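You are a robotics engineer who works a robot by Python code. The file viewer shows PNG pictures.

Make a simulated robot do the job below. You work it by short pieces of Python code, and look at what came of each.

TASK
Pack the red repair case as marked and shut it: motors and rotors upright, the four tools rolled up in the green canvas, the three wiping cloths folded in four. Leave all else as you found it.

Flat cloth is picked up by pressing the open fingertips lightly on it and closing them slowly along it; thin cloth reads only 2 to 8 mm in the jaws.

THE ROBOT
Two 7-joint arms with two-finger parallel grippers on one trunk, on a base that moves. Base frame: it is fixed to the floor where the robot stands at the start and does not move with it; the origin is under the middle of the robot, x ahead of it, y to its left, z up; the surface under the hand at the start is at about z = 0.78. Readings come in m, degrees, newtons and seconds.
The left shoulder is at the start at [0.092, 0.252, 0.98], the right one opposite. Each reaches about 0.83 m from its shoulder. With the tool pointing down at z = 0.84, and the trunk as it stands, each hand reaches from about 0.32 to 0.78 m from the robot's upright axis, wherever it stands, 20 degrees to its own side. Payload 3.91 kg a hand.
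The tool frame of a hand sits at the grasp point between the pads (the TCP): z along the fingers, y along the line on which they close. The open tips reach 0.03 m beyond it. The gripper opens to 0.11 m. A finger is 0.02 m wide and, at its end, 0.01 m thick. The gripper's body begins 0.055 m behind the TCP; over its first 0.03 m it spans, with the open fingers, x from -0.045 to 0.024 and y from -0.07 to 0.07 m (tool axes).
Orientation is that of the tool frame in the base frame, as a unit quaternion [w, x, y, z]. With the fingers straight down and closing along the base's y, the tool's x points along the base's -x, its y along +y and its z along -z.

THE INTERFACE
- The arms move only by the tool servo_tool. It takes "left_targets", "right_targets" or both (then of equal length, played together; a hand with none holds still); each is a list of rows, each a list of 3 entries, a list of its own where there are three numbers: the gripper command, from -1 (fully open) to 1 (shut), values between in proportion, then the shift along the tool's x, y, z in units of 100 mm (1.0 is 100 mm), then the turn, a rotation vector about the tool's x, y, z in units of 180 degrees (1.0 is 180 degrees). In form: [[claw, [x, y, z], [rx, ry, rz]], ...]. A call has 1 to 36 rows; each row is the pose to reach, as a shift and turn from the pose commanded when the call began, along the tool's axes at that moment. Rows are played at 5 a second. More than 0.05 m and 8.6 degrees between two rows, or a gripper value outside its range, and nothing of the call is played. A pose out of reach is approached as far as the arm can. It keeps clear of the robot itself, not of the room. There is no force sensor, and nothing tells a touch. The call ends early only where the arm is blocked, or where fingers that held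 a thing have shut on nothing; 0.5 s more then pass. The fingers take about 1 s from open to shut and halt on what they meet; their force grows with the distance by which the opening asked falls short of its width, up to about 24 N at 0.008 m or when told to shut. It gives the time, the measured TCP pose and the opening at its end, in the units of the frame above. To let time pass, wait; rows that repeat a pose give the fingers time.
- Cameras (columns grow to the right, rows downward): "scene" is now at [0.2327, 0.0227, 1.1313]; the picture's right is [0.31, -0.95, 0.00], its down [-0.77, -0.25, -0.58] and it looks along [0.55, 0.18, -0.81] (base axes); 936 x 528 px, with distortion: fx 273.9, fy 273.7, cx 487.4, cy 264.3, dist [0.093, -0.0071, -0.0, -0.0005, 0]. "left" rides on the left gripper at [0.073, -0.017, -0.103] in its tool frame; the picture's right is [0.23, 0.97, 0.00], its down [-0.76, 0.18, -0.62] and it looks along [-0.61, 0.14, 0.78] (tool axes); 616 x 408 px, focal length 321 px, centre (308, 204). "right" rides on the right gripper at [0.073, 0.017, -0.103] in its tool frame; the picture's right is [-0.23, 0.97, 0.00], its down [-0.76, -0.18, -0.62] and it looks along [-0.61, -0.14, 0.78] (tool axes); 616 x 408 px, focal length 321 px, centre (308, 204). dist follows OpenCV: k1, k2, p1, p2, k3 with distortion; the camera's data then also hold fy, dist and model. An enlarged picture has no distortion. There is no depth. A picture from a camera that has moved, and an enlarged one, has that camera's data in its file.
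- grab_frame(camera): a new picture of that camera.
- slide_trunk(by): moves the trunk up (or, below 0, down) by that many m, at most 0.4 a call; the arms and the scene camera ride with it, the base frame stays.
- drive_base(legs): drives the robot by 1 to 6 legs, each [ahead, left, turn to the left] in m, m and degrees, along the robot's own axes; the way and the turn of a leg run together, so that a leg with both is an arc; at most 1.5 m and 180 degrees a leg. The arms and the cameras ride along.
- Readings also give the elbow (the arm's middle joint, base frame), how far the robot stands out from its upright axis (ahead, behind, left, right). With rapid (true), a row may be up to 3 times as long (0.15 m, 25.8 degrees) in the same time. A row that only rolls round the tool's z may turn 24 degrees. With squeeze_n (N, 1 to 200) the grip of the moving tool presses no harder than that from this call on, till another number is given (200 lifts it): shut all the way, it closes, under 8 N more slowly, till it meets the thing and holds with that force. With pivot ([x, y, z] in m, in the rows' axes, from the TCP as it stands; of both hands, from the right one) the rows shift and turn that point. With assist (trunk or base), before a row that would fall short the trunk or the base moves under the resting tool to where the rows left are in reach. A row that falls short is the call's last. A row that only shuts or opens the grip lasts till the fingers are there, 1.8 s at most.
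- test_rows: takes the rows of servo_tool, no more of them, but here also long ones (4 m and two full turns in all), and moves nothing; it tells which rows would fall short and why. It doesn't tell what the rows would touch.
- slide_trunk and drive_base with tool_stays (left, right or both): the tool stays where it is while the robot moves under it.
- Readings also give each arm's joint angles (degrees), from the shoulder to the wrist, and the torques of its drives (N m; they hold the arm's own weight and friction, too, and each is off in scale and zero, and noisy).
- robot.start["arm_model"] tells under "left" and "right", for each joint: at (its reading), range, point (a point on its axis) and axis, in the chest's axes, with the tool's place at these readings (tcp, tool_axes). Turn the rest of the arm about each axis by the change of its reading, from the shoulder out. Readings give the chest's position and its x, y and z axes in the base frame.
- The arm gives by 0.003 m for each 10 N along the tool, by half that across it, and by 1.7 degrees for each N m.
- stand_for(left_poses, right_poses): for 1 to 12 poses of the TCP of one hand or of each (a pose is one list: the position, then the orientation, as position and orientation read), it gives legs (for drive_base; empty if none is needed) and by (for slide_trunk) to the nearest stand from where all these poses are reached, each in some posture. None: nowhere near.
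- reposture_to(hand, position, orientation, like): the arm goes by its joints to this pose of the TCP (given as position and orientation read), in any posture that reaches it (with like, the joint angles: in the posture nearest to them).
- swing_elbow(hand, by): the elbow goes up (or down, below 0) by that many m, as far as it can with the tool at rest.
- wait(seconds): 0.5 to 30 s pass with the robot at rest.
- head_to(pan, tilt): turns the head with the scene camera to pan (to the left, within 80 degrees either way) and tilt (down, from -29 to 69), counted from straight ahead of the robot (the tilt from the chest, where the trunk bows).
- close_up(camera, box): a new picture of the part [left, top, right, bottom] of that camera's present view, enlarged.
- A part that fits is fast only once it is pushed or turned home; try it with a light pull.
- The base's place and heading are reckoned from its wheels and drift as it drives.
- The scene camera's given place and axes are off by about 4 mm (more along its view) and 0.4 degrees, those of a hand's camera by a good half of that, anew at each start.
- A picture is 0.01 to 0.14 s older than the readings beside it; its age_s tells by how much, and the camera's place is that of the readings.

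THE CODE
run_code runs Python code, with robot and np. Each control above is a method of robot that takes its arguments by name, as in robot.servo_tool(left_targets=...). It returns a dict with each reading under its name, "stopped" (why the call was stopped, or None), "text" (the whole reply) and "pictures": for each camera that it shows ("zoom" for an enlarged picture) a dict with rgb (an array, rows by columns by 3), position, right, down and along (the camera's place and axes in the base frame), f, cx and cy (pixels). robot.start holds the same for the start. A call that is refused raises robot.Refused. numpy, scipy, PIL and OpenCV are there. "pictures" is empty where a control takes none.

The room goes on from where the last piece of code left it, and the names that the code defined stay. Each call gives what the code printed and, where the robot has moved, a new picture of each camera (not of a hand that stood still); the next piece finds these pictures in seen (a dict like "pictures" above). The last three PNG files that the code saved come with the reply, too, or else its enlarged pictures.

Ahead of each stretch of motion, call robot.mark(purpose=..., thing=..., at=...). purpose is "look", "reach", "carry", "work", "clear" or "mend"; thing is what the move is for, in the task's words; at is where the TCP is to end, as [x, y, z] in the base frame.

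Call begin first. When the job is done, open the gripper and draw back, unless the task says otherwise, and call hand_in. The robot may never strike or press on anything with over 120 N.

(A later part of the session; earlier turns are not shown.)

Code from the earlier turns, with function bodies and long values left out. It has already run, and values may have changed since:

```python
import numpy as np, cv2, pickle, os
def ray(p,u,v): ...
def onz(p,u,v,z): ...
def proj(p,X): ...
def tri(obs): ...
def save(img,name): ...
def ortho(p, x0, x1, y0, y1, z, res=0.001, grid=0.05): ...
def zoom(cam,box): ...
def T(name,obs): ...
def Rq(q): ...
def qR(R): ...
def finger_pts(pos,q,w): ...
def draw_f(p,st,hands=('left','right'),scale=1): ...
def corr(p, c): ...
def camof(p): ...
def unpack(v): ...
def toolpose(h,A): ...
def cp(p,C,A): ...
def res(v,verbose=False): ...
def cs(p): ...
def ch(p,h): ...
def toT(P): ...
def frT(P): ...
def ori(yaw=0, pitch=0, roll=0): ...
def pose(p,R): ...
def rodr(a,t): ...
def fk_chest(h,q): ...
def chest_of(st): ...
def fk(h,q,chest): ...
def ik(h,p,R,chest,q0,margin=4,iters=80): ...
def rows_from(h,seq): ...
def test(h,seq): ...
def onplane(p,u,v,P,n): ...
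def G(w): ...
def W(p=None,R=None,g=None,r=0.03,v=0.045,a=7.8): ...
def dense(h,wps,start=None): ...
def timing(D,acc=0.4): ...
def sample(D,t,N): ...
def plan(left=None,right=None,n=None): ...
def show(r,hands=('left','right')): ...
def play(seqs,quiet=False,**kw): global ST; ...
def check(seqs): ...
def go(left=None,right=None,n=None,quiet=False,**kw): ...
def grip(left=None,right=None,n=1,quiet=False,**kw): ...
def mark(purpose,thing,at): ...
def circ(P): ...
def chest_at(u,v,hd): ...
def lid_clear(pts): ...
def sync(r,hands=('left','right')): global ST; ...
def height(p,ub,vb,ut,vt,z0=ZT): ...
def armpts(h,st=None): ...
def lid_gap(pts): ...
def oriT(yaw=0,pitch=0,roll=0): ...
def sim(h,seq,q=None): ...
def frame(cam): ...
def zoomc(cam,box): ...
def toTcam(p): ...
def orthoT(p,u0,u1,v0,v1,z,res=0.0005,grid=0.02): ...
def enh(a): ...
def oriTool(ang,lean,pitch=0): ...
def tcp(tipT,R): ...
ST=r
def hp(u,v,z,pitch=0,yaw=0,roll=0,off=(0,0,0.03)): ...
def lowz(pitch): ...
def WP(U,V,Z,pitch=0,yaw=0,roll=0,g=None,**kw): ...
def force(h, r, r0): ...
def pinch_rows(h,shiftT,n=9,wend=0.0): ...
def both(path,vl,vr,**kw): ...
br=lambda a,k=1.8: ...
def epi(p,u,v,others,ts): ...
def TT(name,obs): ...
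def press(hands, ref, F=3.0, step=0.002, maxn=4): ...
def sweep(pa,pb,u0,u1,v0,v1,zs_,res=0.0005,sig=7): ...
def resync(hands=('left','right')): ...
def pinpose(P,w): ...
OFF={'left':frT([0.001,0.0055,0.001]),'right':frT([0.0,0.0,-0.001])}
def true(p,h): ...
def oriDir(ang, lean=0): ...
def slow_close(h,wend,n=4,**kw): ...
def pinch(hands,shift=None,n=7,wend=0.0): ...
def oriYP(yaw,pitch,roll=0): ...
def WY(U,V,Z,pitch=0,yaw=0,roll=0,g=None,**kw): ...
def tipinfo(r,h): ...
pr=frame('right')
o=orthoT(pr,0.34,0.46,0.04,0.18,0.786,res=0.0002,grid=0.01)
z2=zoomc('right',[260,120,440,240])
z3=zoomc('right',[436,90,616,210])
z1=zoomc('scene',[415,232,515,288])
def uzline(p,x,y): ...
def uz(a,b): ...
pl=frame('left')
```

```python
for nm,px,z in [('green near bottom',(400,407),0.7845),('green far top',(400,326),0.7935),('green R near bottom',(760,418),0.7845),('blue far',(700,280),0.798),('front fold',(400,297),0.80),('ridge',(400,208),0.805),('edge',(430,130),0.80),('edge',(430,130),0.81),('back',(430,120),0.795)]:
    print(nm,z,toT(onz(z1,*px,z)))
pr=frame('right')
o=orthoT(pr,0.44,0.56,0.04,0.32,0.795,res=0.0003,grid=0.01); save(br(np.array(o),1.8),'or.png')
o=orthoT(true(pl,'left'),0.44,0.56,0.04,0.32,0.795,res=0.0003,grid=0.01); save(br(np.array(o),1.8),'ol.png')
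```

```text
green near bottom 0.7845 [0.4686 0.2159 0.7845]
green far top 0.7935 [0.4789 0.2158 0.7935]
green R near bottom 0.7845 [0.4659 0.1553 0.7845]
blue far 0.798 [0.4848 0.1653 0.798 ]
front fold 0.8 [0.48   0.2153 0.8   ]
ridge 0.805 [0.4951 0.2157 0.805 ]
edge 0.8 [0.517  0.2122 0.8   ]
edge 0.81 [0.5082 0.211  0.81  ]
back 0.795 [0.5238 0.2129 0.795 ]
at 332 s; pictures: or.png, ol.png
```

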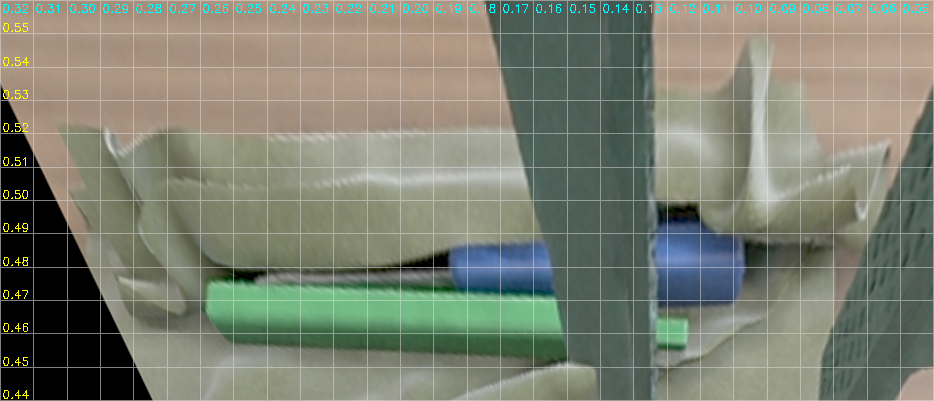

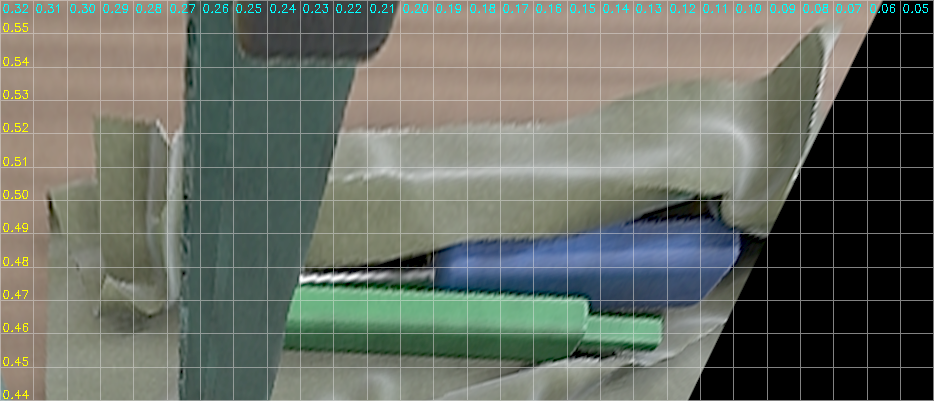

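```python
mark('work','green canvas',frT([0.44,0.256,0.82]))
r0=go(left=[WY(0.49,0.258,0.83,5,0,g=G(0.05)),WY(0.513,0.256,0.822,3,0),WY(0.513,0.256,0.806,3,0,v=0.02)],right=[WY(0.495,0.105,0.836,5,0,g=G(0.05)),WY(0.516,0.105,0.828,3,0),WY(0.516,0.105,0.812,3,0,v=0.02)])
r=go(left=[WY(0.513,0.256,0.7945,3,0,v=0.012)],right=[WY(0.516,0.105,0.8008,3,0,v=0.012)])
for h in('left','right'): print(h,force(h,r,r0))
z1=zoomc('scene',[390,200,590,312]); save(br(z1['rgb'],1.6),'z1.png')
```

```text
t 333.5 stopped: None
left pos [0.4933 0.2902 0.836 ] T [0.5112 0.2574 0.836 ] err mm [-0.3  1.4  0. ] deg [ 0.1 -0.2 -0.1] w 0.05 q [141.2, 25.0, -100.4, 99.3, 99.1, -83.0, 72.8] elbow [0.345, 0.564, 1.0517]
right pos [0.5064 0.139  0.8418] T [0.5144 0.1057 0.8418] err mm [-0.1  0.7 -0.2] deg [0.2 0.  0.2] w 0.0502 q [141.6, 22.5, -100.0, 96.8, -79.8, 83.2, -107.5] elbow [0.3947, -0.1531, 1.056]
t 334.3 stopped: None
left pos [0.4932 0.2901 0.8254] T [0.5111 0.2573 0.8254] err mm [-0.4  1.3  0.9] deg [ 0.  -0.2 -0.1] w 0.05 q [140.1, 25.1, -100.9, 99.6, 98.0, -82.1, 73.1] elbow [0.346, 0.564, 1.0459]
right pos [0.5064 0.1389 0.8317] T [0.5144 0.1056 0.8317] err mm [-0.1  0.6  0.9] deg [ 0.2 -0.1  0.2] w 0.0502 q [140.6, 22.5, -100.5, 97.1, -80.9, 82.3, -107.1] elbow [0.396, -0.1527, 1.0499]
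left [ 0.2 -0.8 -2.2]
right [-1.3  0.1  1.4]
at 334 s; pictures: scene, right, left, z1.png
```

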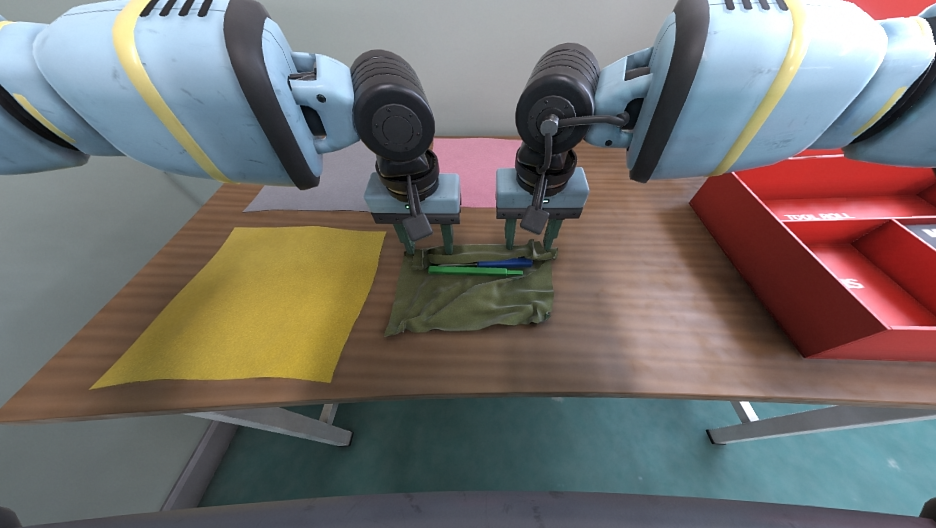

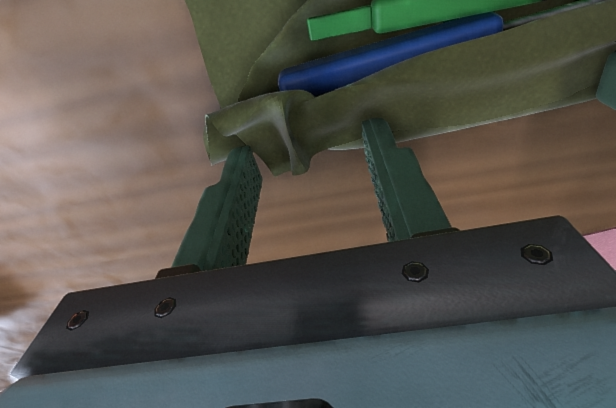

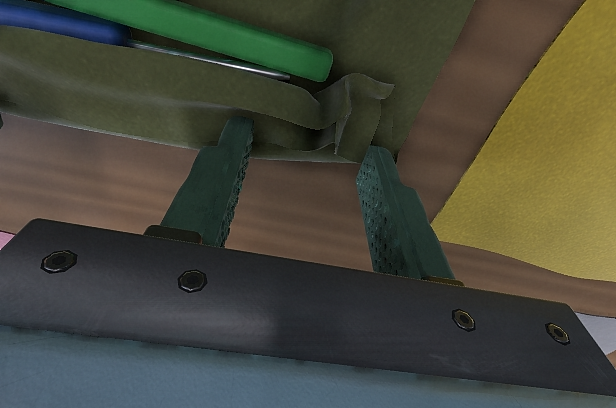

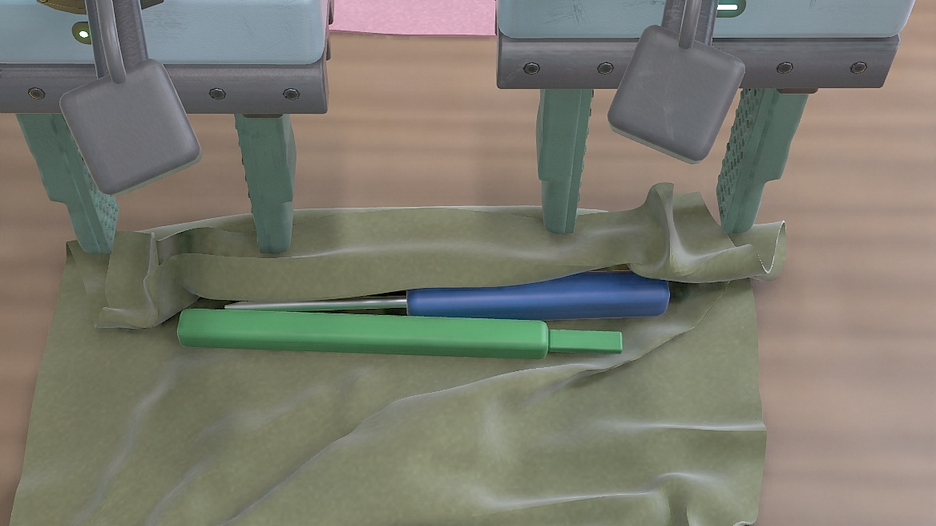

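```python
r=go(left=[WY(0.50,0.256,0.7935,3,0,v=0.012,r=0.004),WY(0.475,0.256,0.793,3,0,v=0.012,r=0.004),WY(0.457,0.256,0.7925,3,0,v=0.012,r=0.003)],
     right=[WY(0.50,0.105,0.7998,3,0,v=0.012,r=0.004),WY(0.475,0.105,0.7995,3,0,v=0.012,r=0.004),WY(0.457,0.105,0.7955,3,0,v=0.012,r=0.003)])
for h in('left','right'): print(h,force(h,r,r0))
z1=zoomc('scene',[380,210,600,334]); save(br(z1['rgb'],1.6),'z1.png')
```

```text
t 336.2 stopped: None
left pos [0.4377 0.2858 0.8236] T [0.4554 0.2566 0.8236] err mm [-0.1  0.6  1.1] deg [ 0.  -0.3 -0.1] w 0.05 q [142.0, 27.6, -101.6, 111.9, 97.6, -80.5, 82.6] elbow [0.3369, 0.5771, 1.055]
right pos [0.4482 0.1354 0.8283] T [0.4561 0.1059 0.8283] err mm [0.6 0.9 2.8] deg [ 0.5 -0.3  0.1] w 0.05 q [142.0, 25.5, -100.7, 110.4, -81.8, 80.6, -96.8] elbow [0.39, -0.1689, 1.057]
left [-0.4 -0.7 -6.8]
right [-3.1 -0.1 -6.1]
at 336 s; pictures: scene, right, left, z1.png
```

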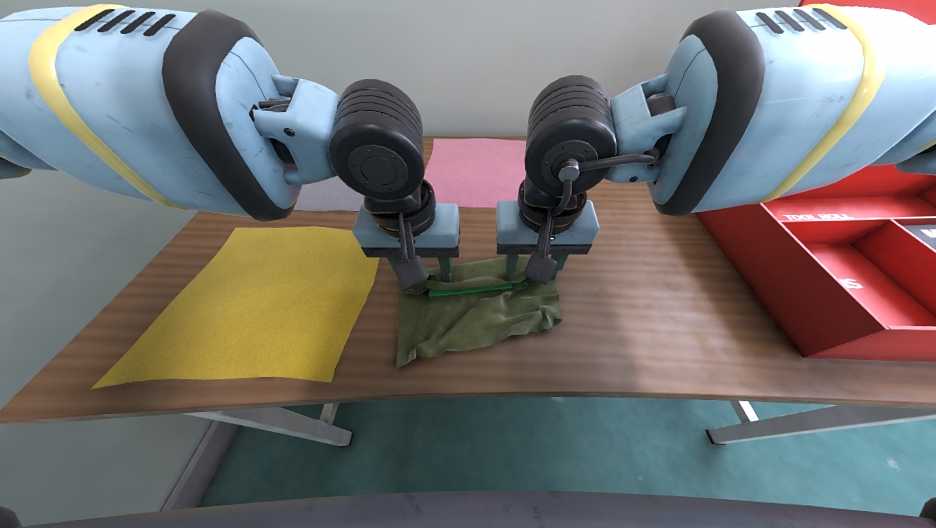

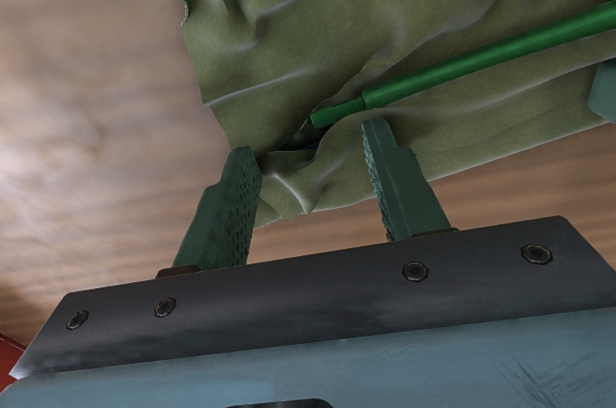

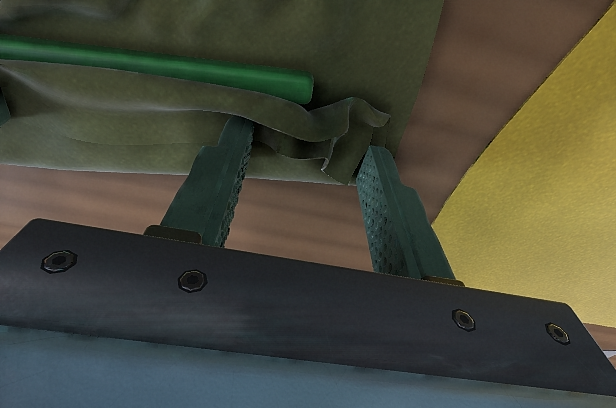

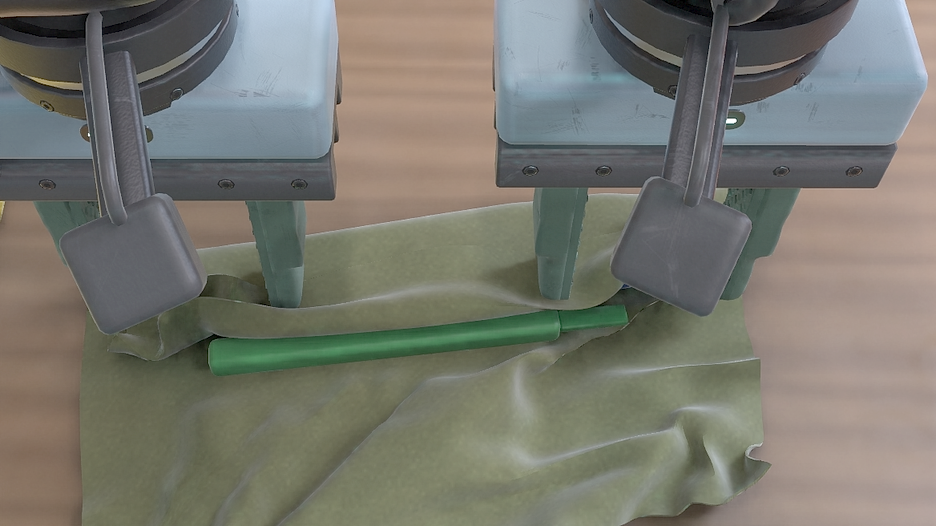

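```python
mark('clear','green canvas',frT([0.44,0.29,0.87]))
r=go(left=[WY(0.456,0.256,0.815,3,0,v=0.03),WY(0.455,0.30,0.85,-5,0)],right=[WY(0.456,0.105,0.818,3,0,v=0.03),WY(0.475,0.07,0.85,-5,0)])
z1=zoomc('scene',[380,235,590,375]); save(br(z1['rgb'],1.6),'z1.png')
pl=frame('left'); pr=frame('right')
save(br(zoomc('left',[0,0,330,218])['rgb'],1.8),'z2.png'); save(br(zoomc('right',[286,0,616,218])['rgb'],1.8),'z3.png')
```

```text
t 337.5 stopped: None
left pos [0.4361 0.3301 0.8796] T [0.4567 0.301  0.8796] err mm [-1.   0.9 -0.3] deg [-0.2 -0.4 -0.2] w 0.05 q [144.9, 33.9, -96.7, 107.8, 109.8, -90.0, 72.7] elbow [0.3149, 0.6089, 1.0681]
right pos [0.4716 0.1012 0.8807] T [0.4772 0.0702 0.8807] err mm [-0.4  0.2  0.8] deg [ 0.2 -0.2  0.2] w 0.0502 q [144.0, 28.9, -96.4, 101.2, -70.3, 90.4, -108.8] elbow [0.3801, -0.1879, 1.0669]
at 337 s; pictures: scene, right, left, z1.png, z2.png, z3.png
```

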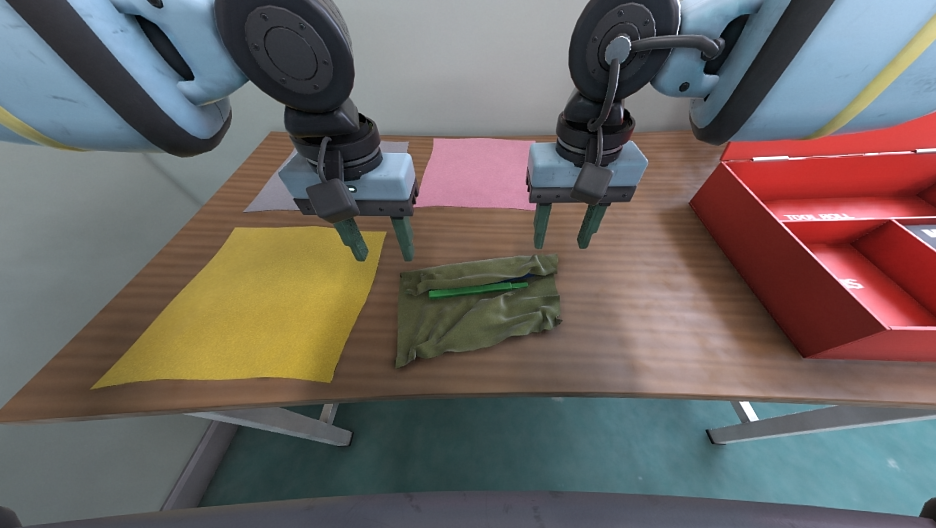

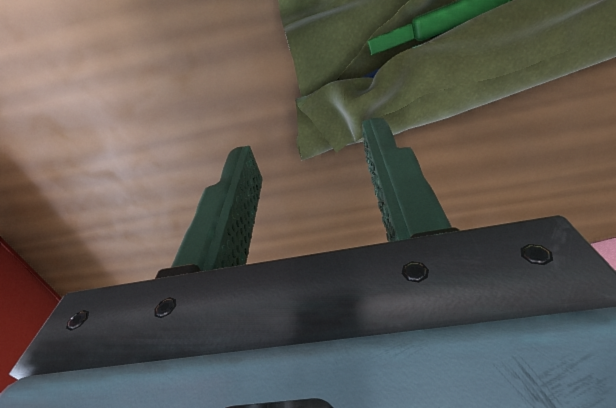

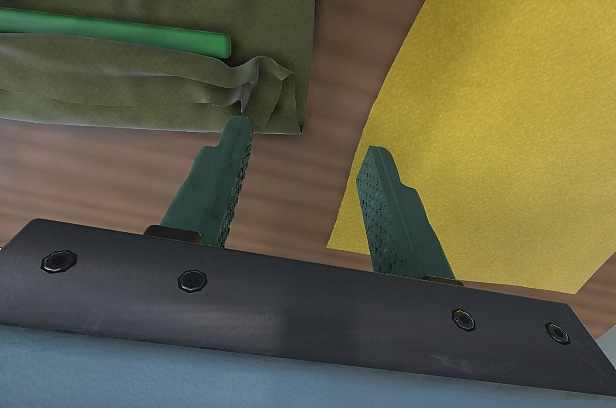

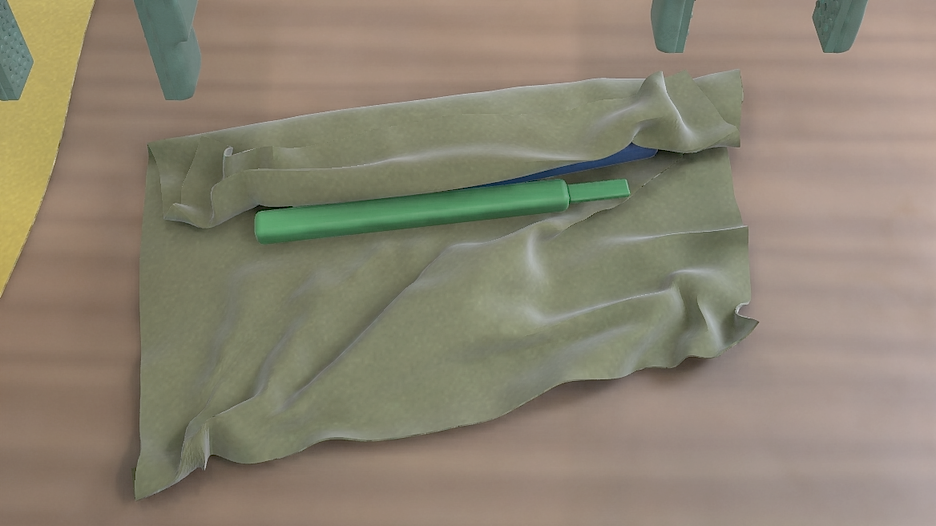

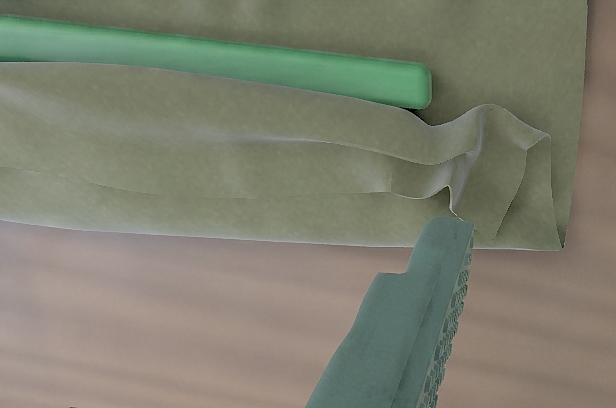

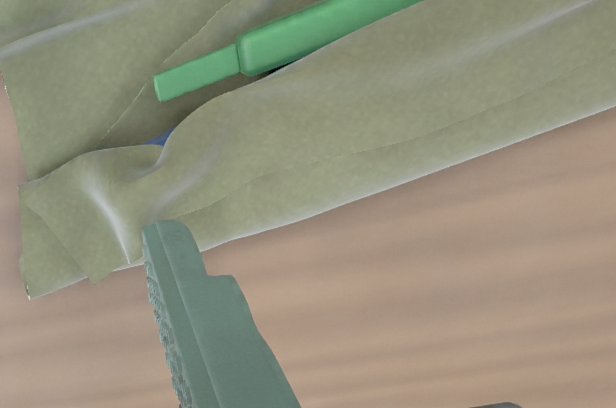

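```python
sL=zoomc('scene',[395,260,455,294]); sR=zoomc('scene',[510,246,570,280])
lL=zoomc('left',[205,45,315,118+18]); rR=zoomc('right',[285,75,405,165])
def cat(a,b):
    h=max(a.shape[0],b.shape[0]); f=lambda x:np.pad(x,((0,h-x.shape[0]),(0,0),(0,0)))
    return np.hstack([f(a),f(b)])
save(br(cat(sL['rgb'],lL['rgb']),1.8),'a.png'); save(br(cat(sR['rgb'],rR['rgb']),1.8),'b.png')
print(sL['rgb'].shape,lL['rgb'].shape,rR['rgb'].shape)
o=orthoT(z1,0.31,0.53,0.04,0.33,0.787,res=0.0003,grid=0.01); save(br(np.array(o),1.6),'o.png')
```

```text
(526, 936, 3) (408, 616, 3) (408, 616, 3)
at 337 s; pictures: a.png, b.png, o.png
```

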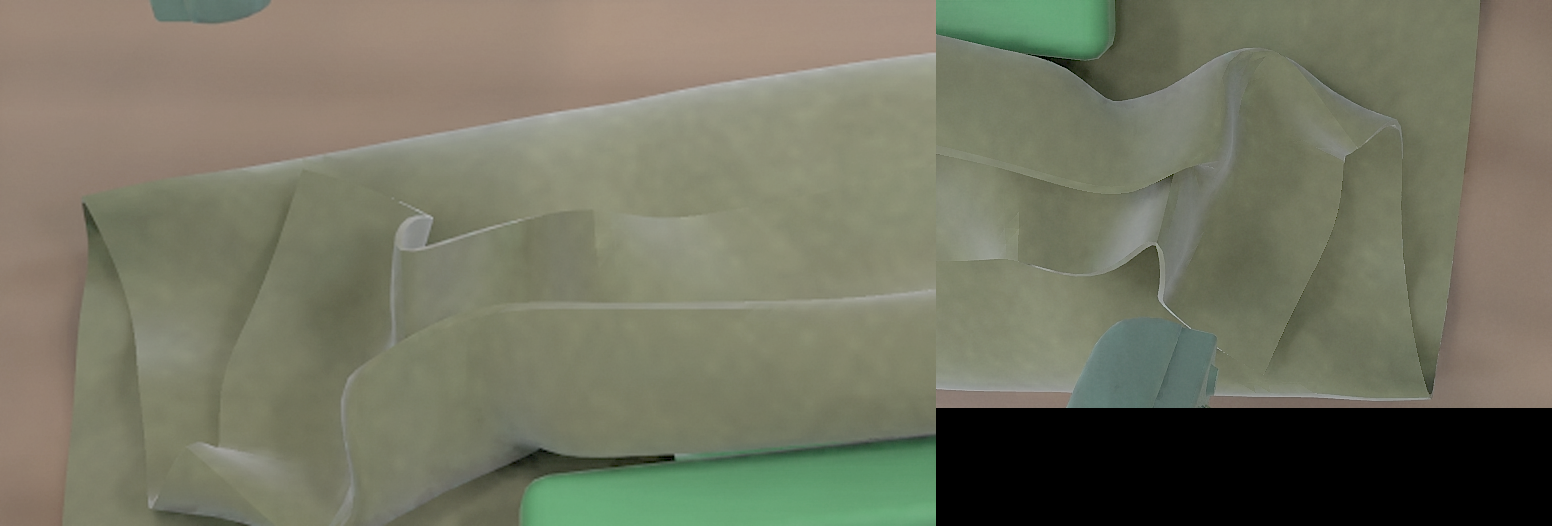

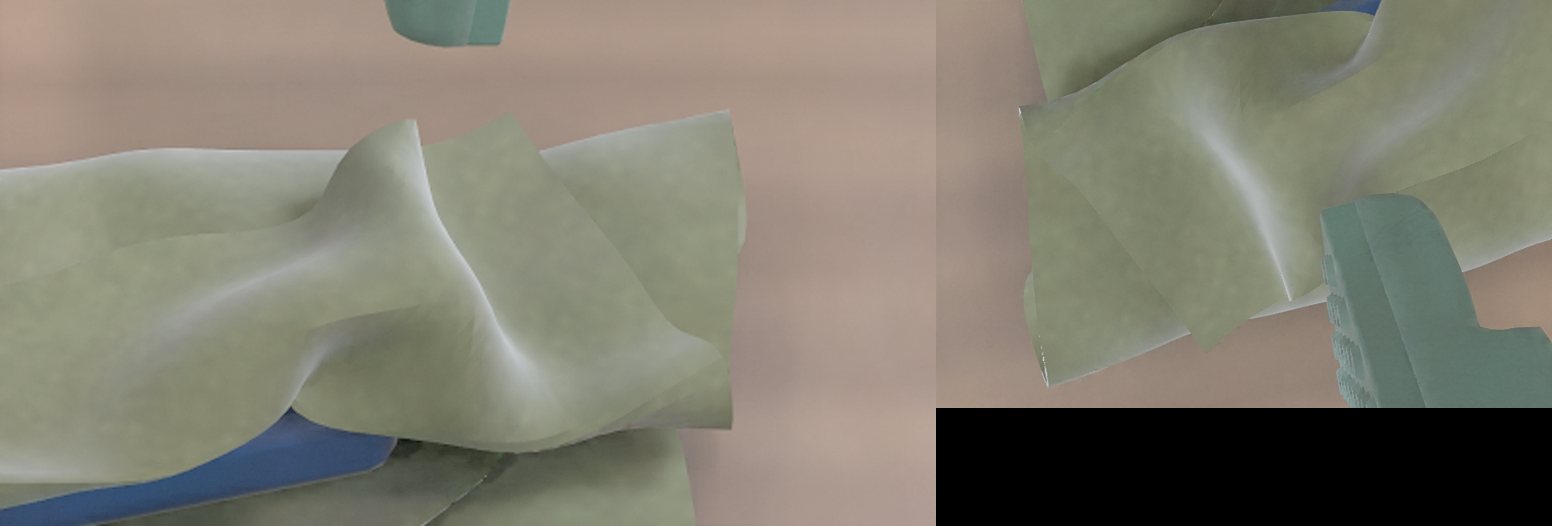

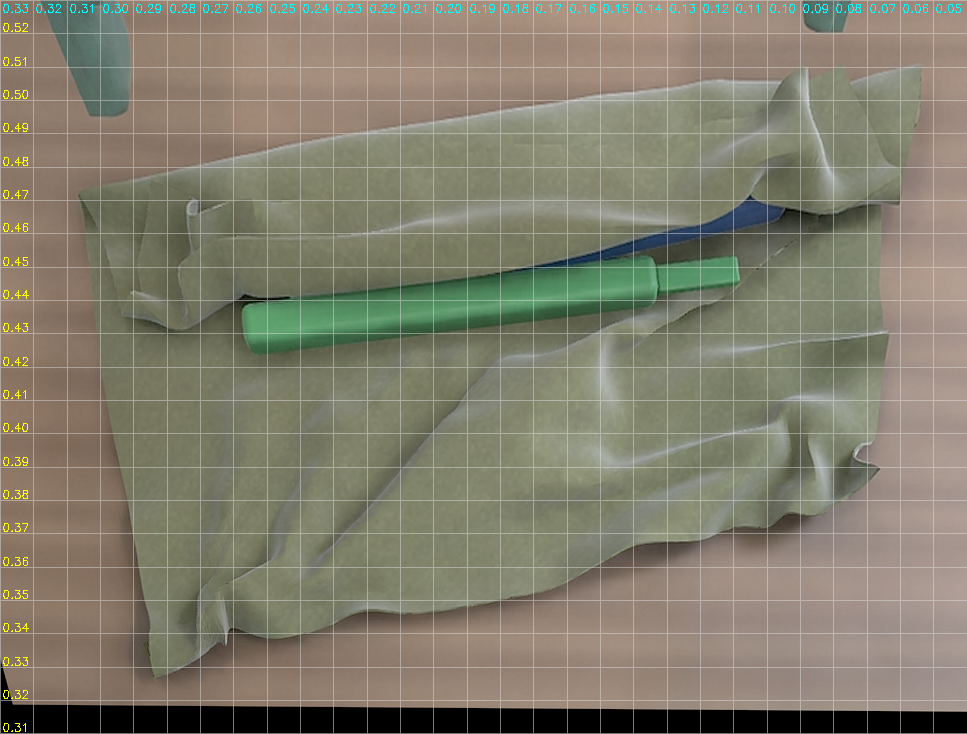

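```python
print(OFF)
tl=true(lL,'left'); tr_=true(rR,'right')
TT('L corner',[(sL,303,171),(tl,332,373)]); TT('L pleat top',[(sL,400,228),(tl,221,243)]); TT('L fold back',[(sL,84,200),(tl,495,397)]); TT('L fold front',[(sL,150,506),(tl,462,122)]); TT('L hem',[(sL,593,211),(tl,82,260)])
TT('R corner',[(sR,512,114),(tr_,272,352)]); TT('R pleat top',[(sR,415,120),(tr_,354,300)]); TT('R fold back',[(sR,729,110),(tr_,112,386)]); TT('R fold front',[(sR,731,428),(tr_,84,107)])
```

```text
{'left': array([0.0006, 0.0056, 0.001 ]), 'right': array([ 0.   ,  0.   , -0.001])}
L corner [0.4726 0.2835 0.7907] [0.0002 0.0002]
L pleat top [0.4531 0.2682 0.8073] [0.0007 0.0007]
L fold back [0.4729 0.307  0.7856] [0.0001 0.0001]
L fold front [0.4375 0.2947 0.7833] [0.0002 0.0002]
L hem [0.4606 0.251  0.8006] [0.0002 0.0002]
R corner [0.5005 0.0811 0.7995] [0.0007 0.0007]
R pleat top [0.4912 0.0934 0.8095] [0.0003 0.0003]
R fold back [0.5015 0.058  0.7986] [0.0005 0.0005]
R fold front [0.4634 0.0632 0.7947] [0.0005 0.0005]
at 337 s; pictures: none, as the robot has not moved
```

```python
mark('reach','green canvas',frT([0.462,0.265,0.83]))
r=robot.drive_base(legs=[[-0.045,0,0]]); sync(r)
r=robot.wait(seconds=0.5) if False else r
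r=go(left=[WY(0.461,0.2645,0.822,0,5,g=G(0.024))],right=[WY(0.495,0.093,0.825,0,5,g=G(0.024))])
sL=zoomc('scene',[385,225,475,276]); sR=zoomc('scene',[485,215,575,266])
lL=zoomc('left',[220,70,400,190]); rR=zoomc('right',[220,70,400,190])
save(br(cat(sL['rgb'],lL['rgb']),1.8),'a.png'); save(br(cat(sR['rgb'],rR['rgb']),1.8),'b.png')
```

```text
t 340.1 stopped: None
left pos [0.4426 0.2942 0.8519] T [0.4608 0.2647 0.8519] err mm [-0.2  0.2 -0.1] deg [ 0.2  0.2 -0.3] w 0.0239 q [141.5, 25.8, -98.5, 98.0, 102.9, -86.5, 75.6] elbow [0.2972, 0.5649, 1.0549]
right pos [0.4871 0.1246 0.8551] T [0.4942 0.0926 0.8551] err mm [-0.8 -0.5  0.1] deg [0.1 0.  0.1] w 0.0239 q [140.0, 22.2, -97.3, 89.0, -77.7, 87.9, -119.2] elbow [0.3521, -0.1531, 1.0499]
at 340 s; pictures: scene, right, left, a.png, b.png
```

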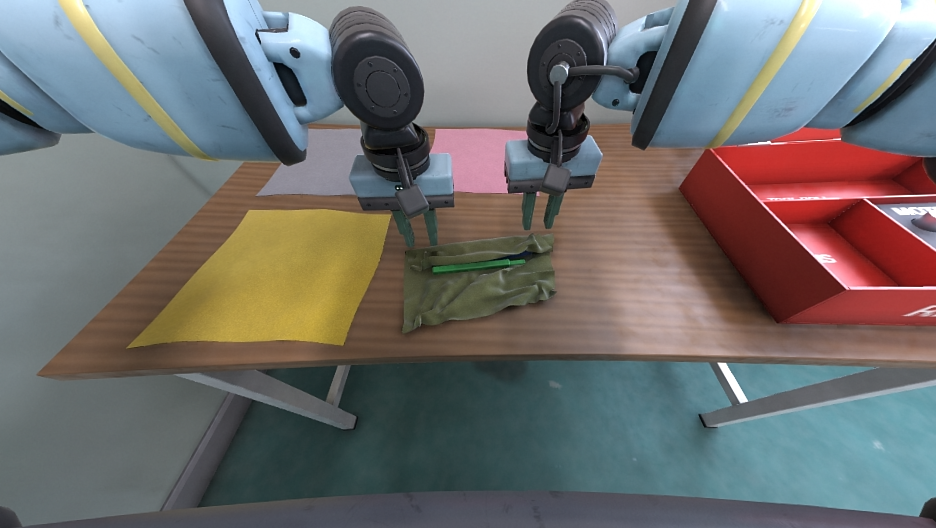

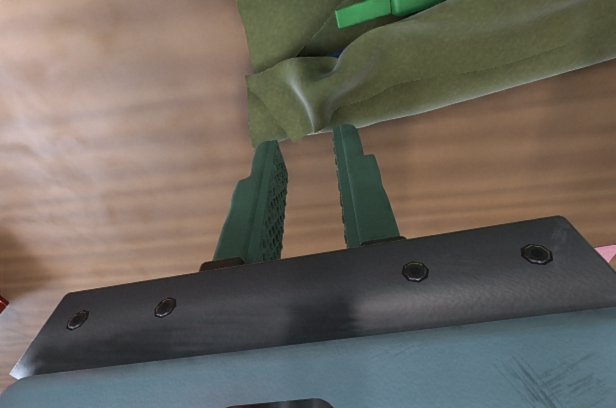

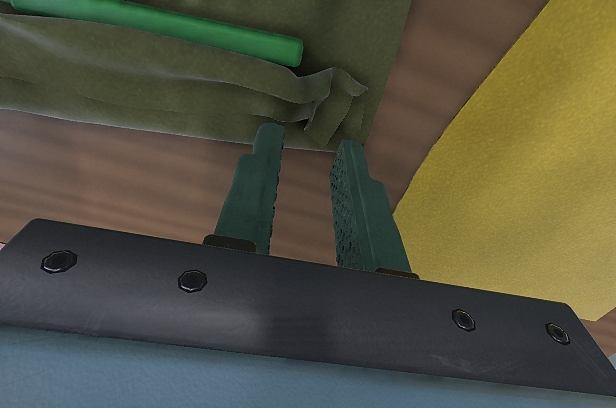

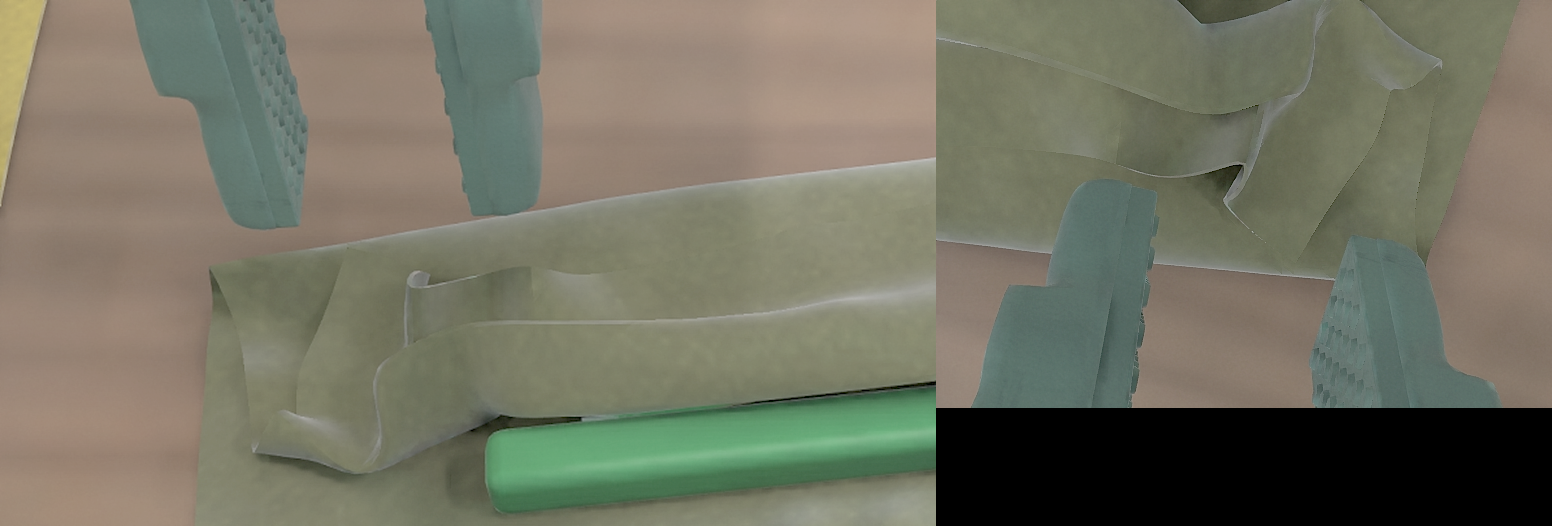

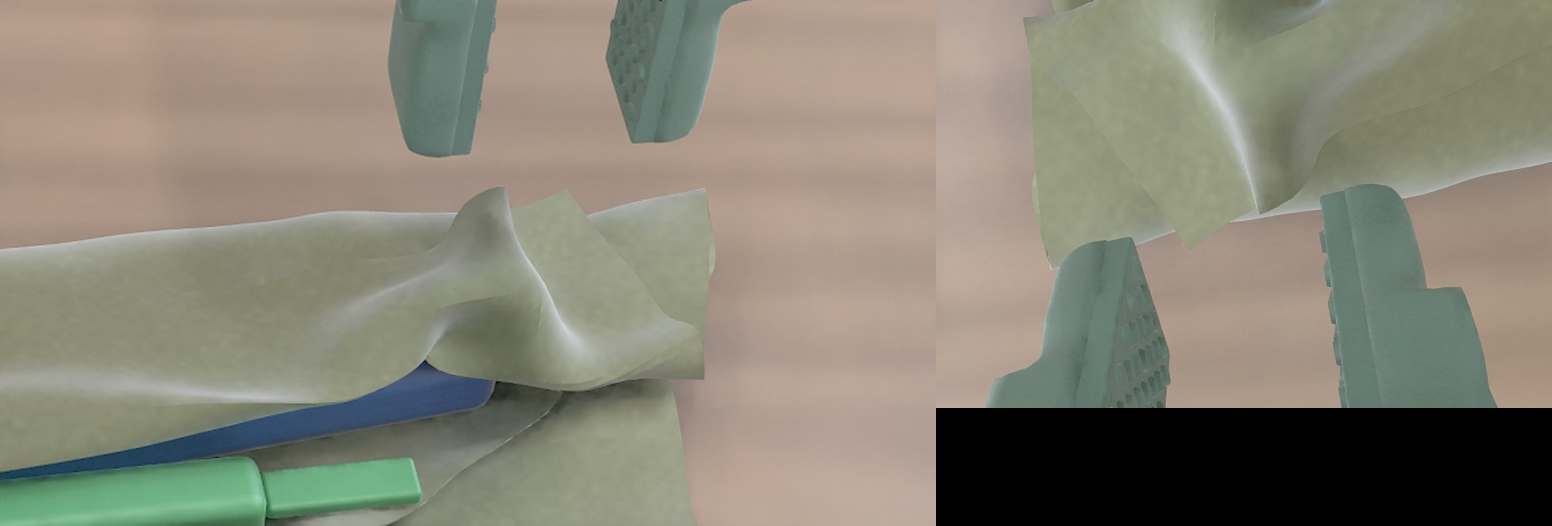

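```python
tl=true(lL,'left'); tr_=true(rR,'right')
TT('L corner',[(sL,349,243),(tl,364,258)]); TT('L pleat top',[(sL,409,278),(tl,308,165)]); TT('L fold back',[(sL,210,266),(tl,482,284)]); TT('L fold front',[(sL,252,449),(tl,503,64)]); TT('L hem',[(sL,531,267),(tl,182,164)])
TT('R corner',[(sR,567,190),(tr_,253,248)]); TT('R pleat top',[(sR,503,187),(tr_,322,213)]); TT('R fold back',[(sR,705,188),(tr_,116,271)]); TT('R fold front',[(sR,704,378),(tr_,88,18)])
```

```text
L corner [0.4695 0.2828 0.796 ] [0.0007 0.0007]
L pleat top [0.4528 0.2684 0.8072] [0.0001 0.0001]
L fold back [0.4719 0.3063 0.7878] [0.0003 0.0003]
L fold front [0.4379 0.2951 0.7837] [0. 0.]
L hem [0.4618 0.252  0.799 ] [0.0002 0.0002]
R corner [0.5016 0.0819 0.7977] [0.0015 0.0015]
R pleat top [0.4917 0.0947 0.8088] [0.0011 0.0011]
R fold back [0.5049 0.0579 0.7941] [0.0015 0.0015]
R fold front [0.4646 0.0637 0.7925] [0.0014 0.0014]
at 340 s; pictures: none, as the robot has not moved
```

```python
r=go(left=[WY(0.458,0.263,0.7962,0,5,v=0.02)],right=[WY(0.494,0.0935,0.8018,0,5,v=0.02)])
mark('work','green canvas',frT([0.41,0.26,0.83]))
r=pinch(['left','right'],{'left':[0.0005,-0.004,0],'right':[-0.0005,0.004,0]},n=4,wend=0.001)
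r=go(left=[WY(0.452,0.259,0.81,8,5,v=0.015),WY(0.435,0.257,0.822,28,5,v=0.02)],right=[WY(0.487,0.0975,0.816,8,5,v=0.015),WY(0.468,0.0955,0.828,28,5,v=0.02)])
z1=zoomc('scene',[380,205,590,345]); save(br(z1['rgb'],1.6),'z1.png')
```

```text
t 341.1 stopped: None
left pos [0.4398 0.2918 0.8258] T [0.4579 0.2625 0.8258] err mm [-0.1 -0.5 -0.4] deg [ 0.2  0.1 -0.3] w 0.0239 q [139.9, 25.6, -100.8, 99.3, 101.0, -83.4, 76.7] elbow [0.2989, 0.5642, 1.0459]
right pos [0.4866 0.125  0.8319] T [0.4937 0.093  0.8319] err mm [-0.2 -0.5  0.1] deg [ 0.1 -0.1 -0. ] w 0.0239 q [137.9, 22.4, -98.4, 89.9, -79.7, 85.9, -118.6] elbow [0.354, -0.154, 1.0379]
t 342.6 stopped: None
left pos [0.4407 0.2886 0.8261] T [0.4586 0.2592 0.8261] err mm [ 0.1  0.2 -0.1] deg [ 0.2  0.2 -0.3] w 0.0015 q [139.8, 25.0, -100.7, 98.7, 101.1, -83.5, 76.8] elbow [0.3009, 0.561, 1.046]
right pos [0.4857 0.1291 0.8322] T [0.4931 0.0971 0.8322] err mm [-0.4 -0.4  0.4] deg [ 0.1 -0.1 -0. ] w 0.0017 q [137.9, 21.8, -98.3, 89.6, -79.7, 85.9, -118.3] elbow [0.355, -0.1511, 1.038]
t 344.3 stopped: None
left pos [0.4031 0.283  0.8487] T [0.4207 0.2561 0.8487] err mm [-0.3  0.3  0.2] deg [-0.1  0.  -0.1] w 0.0015 q [148.2, 26.6, -104.9, 124.3, 75.4, -80.8, 104.2] elbow [0.2849, 0.5688, 1.088]
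right pos [0.4461 0.1234 0.8551] T [0.4532 0.094  0.8551] err mm [-0.8 -0.3  0.6] deg [ 0.1  0.  -0.1] w 0.0017 q [145.5, 29.4, -102.7, 119.4, -105.7, 76.8, -91.8] elbow [0.3331, -0.1941, 1.0733]
at 344 s; pictures: scene, right, left, z1.png
```

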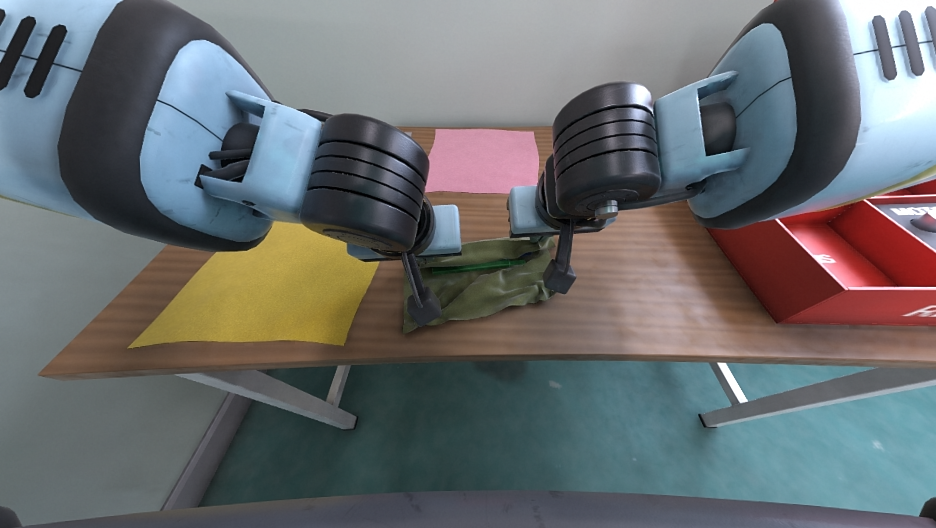

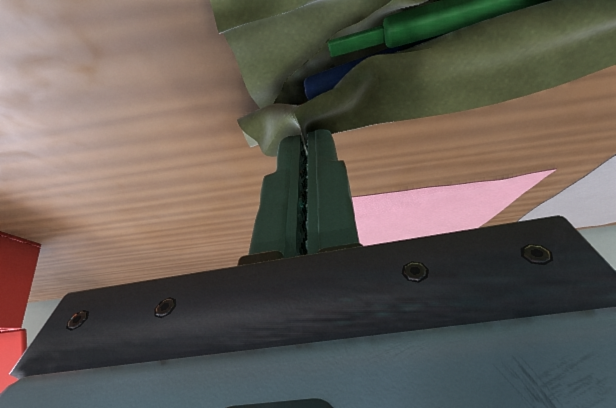

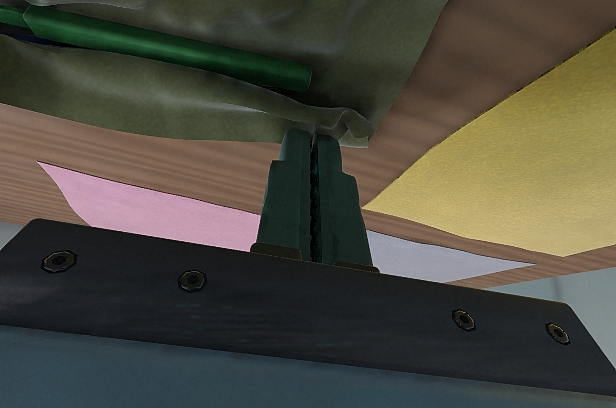

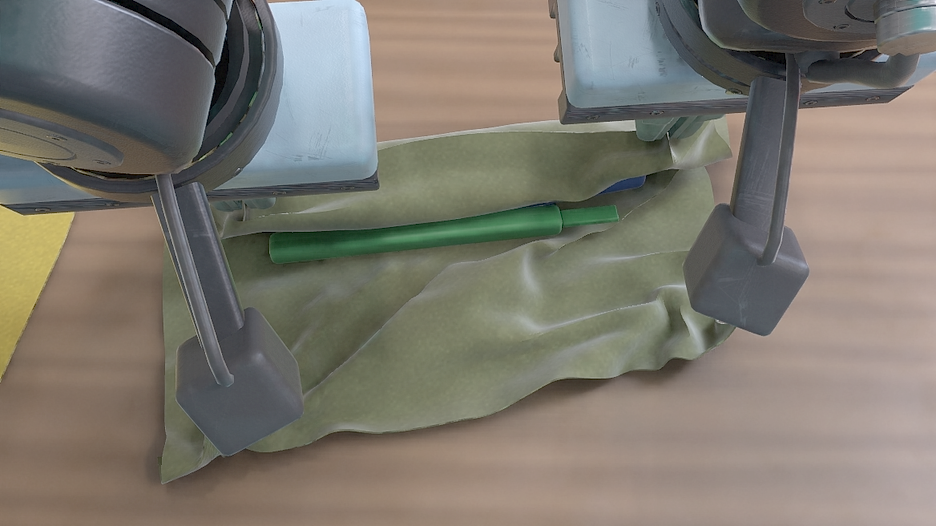

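```python
r0=ST
r=go(left=[WY(0.418,0.257,0.815,40,5,v=0.02),WY(0.408,0.257,0.803,45,5,v=0.02)],right=[WY(0.448,0.0925,0.821,40,5,v=0.02),WY(0.434,0.0905,0.808,47,5,v=0.02)])
for h in('left','right'): print(h,force(h,r,r0))
z1=zoomc('scene',[380,205,590,345]); save(br(z1['rgb'],1.6),'z1.png')
pl=frame('left'); pr=frame('right'); save(br(cat(pl['rgb'],pr['rgb']),2),'a.png')
```

```text
t 345.7 stopped: None
left pos [0.3684 0.2804 0.8249] T [0.3859 0.2558 0.8249] err mm [-1.   0.6  0.7] deg [-0.2 -0.2 -0.1] w 0.0015 q [147.8, 20.2, -112.2, 137.8, 54.2, -90.8, 126.4] elbow [0.3009, 0.5359, 1.0828]
right pos [0.405  0.1157 0.8294] T [0.4117 0.089  0.8294] err mm [-0.5  0.4  0.9] deg [ 0.3 -0.1 -0.1] w 0.0017 q [142.9, 28.6, -109.4, 137.6, -135.0, 85.8, -68.8] elbow [0.3398, -0.19, 1.0531]
left [ 0.9  0.9 -3.7]
right [-3.9  0.4 -1.7]
at 346 s; pictures: scene, right, left, z1.png, a.png
```

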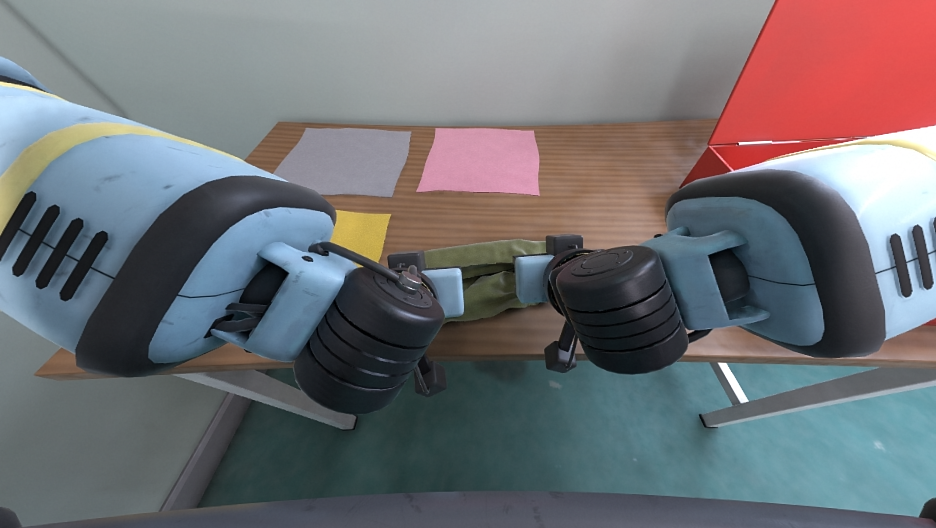

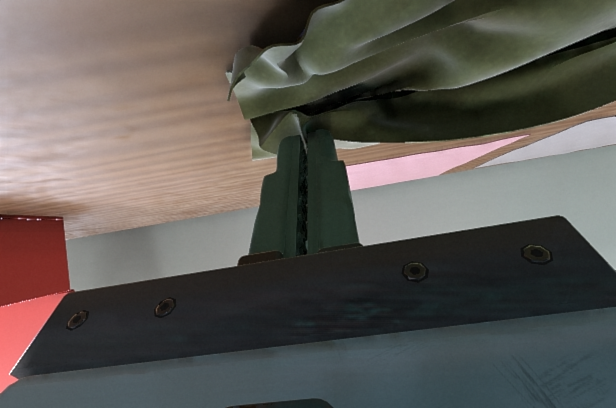

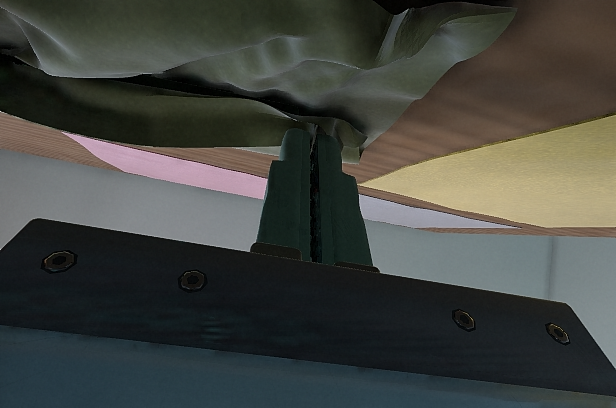

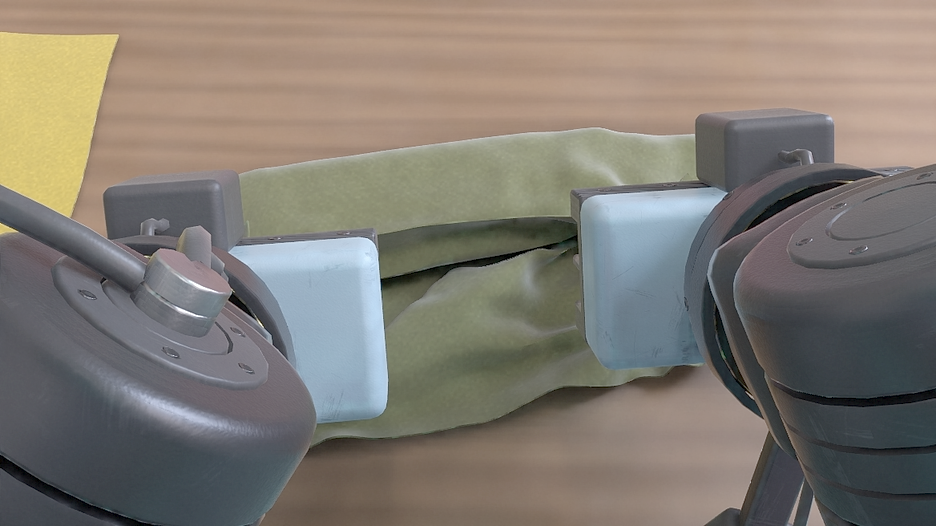

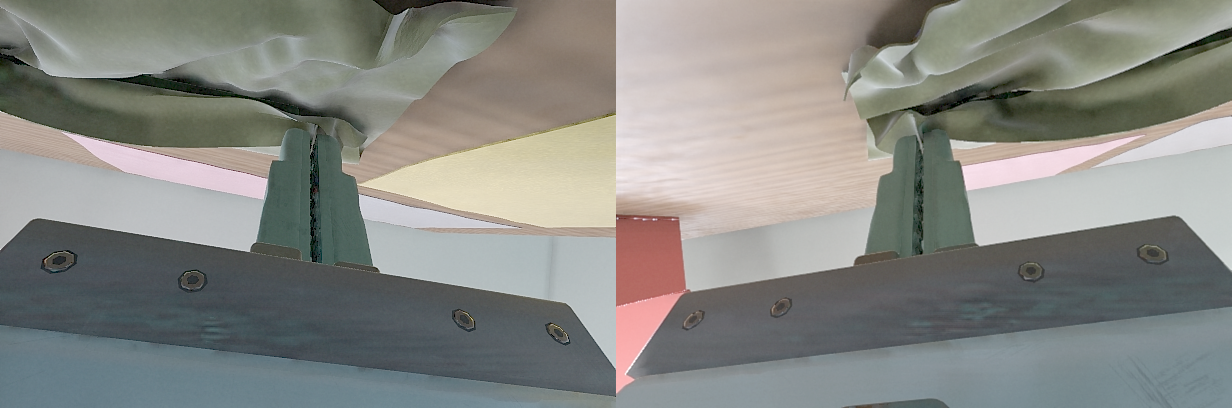

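```python
r0=ST
r=go(left=[WY(0.405,0.2615,0.801,45,5,v=0.003)],right=[WY(0.432,0.086,0.805,47,5,v=0.003)])
for h in('left','right'): print(h,force(h,r,r0))
z1=zoomc('scene',[380,205,590,345]); save(br(z1['rgb'],1.6),'z1.png')
pl=frame('left'); pr=frame('right'); save(br(cat(pl['rgb'],pr['rgb']),2),'a.png')
```

```text
t 346.6 stopped: None
left pos [0.3657 0.2845 0.8221] T [0.3835 0.26   0.8221] err mm [-0.4  0.4 -0.1] deg [-0.3 -0.1 -0.2] w 0.0015 q [146.8, 20.6, -113.2, 138.5, 52.7, -90.7, 127.0] elbow [0.2998, 0.539, 1.0831]
right pos [0.4031 0.1108 0.825 ] T [0.4095 0.0843 0.825 ] err mm [-0.7  0.1 -0.5] deg [ 0.4  0.1 -0.1] w 0.0017 q [142.1, 29.3, -110.9, 138.1, -136.7, 85.2, -68.4] elbow [0.3377, -0.194, 1.0539]
left [-3.5  3.8  4.2]
right [-1.7 -3.1  2.5]
at 347 s; pictures: scene, right, left, z1.png, a.png
```

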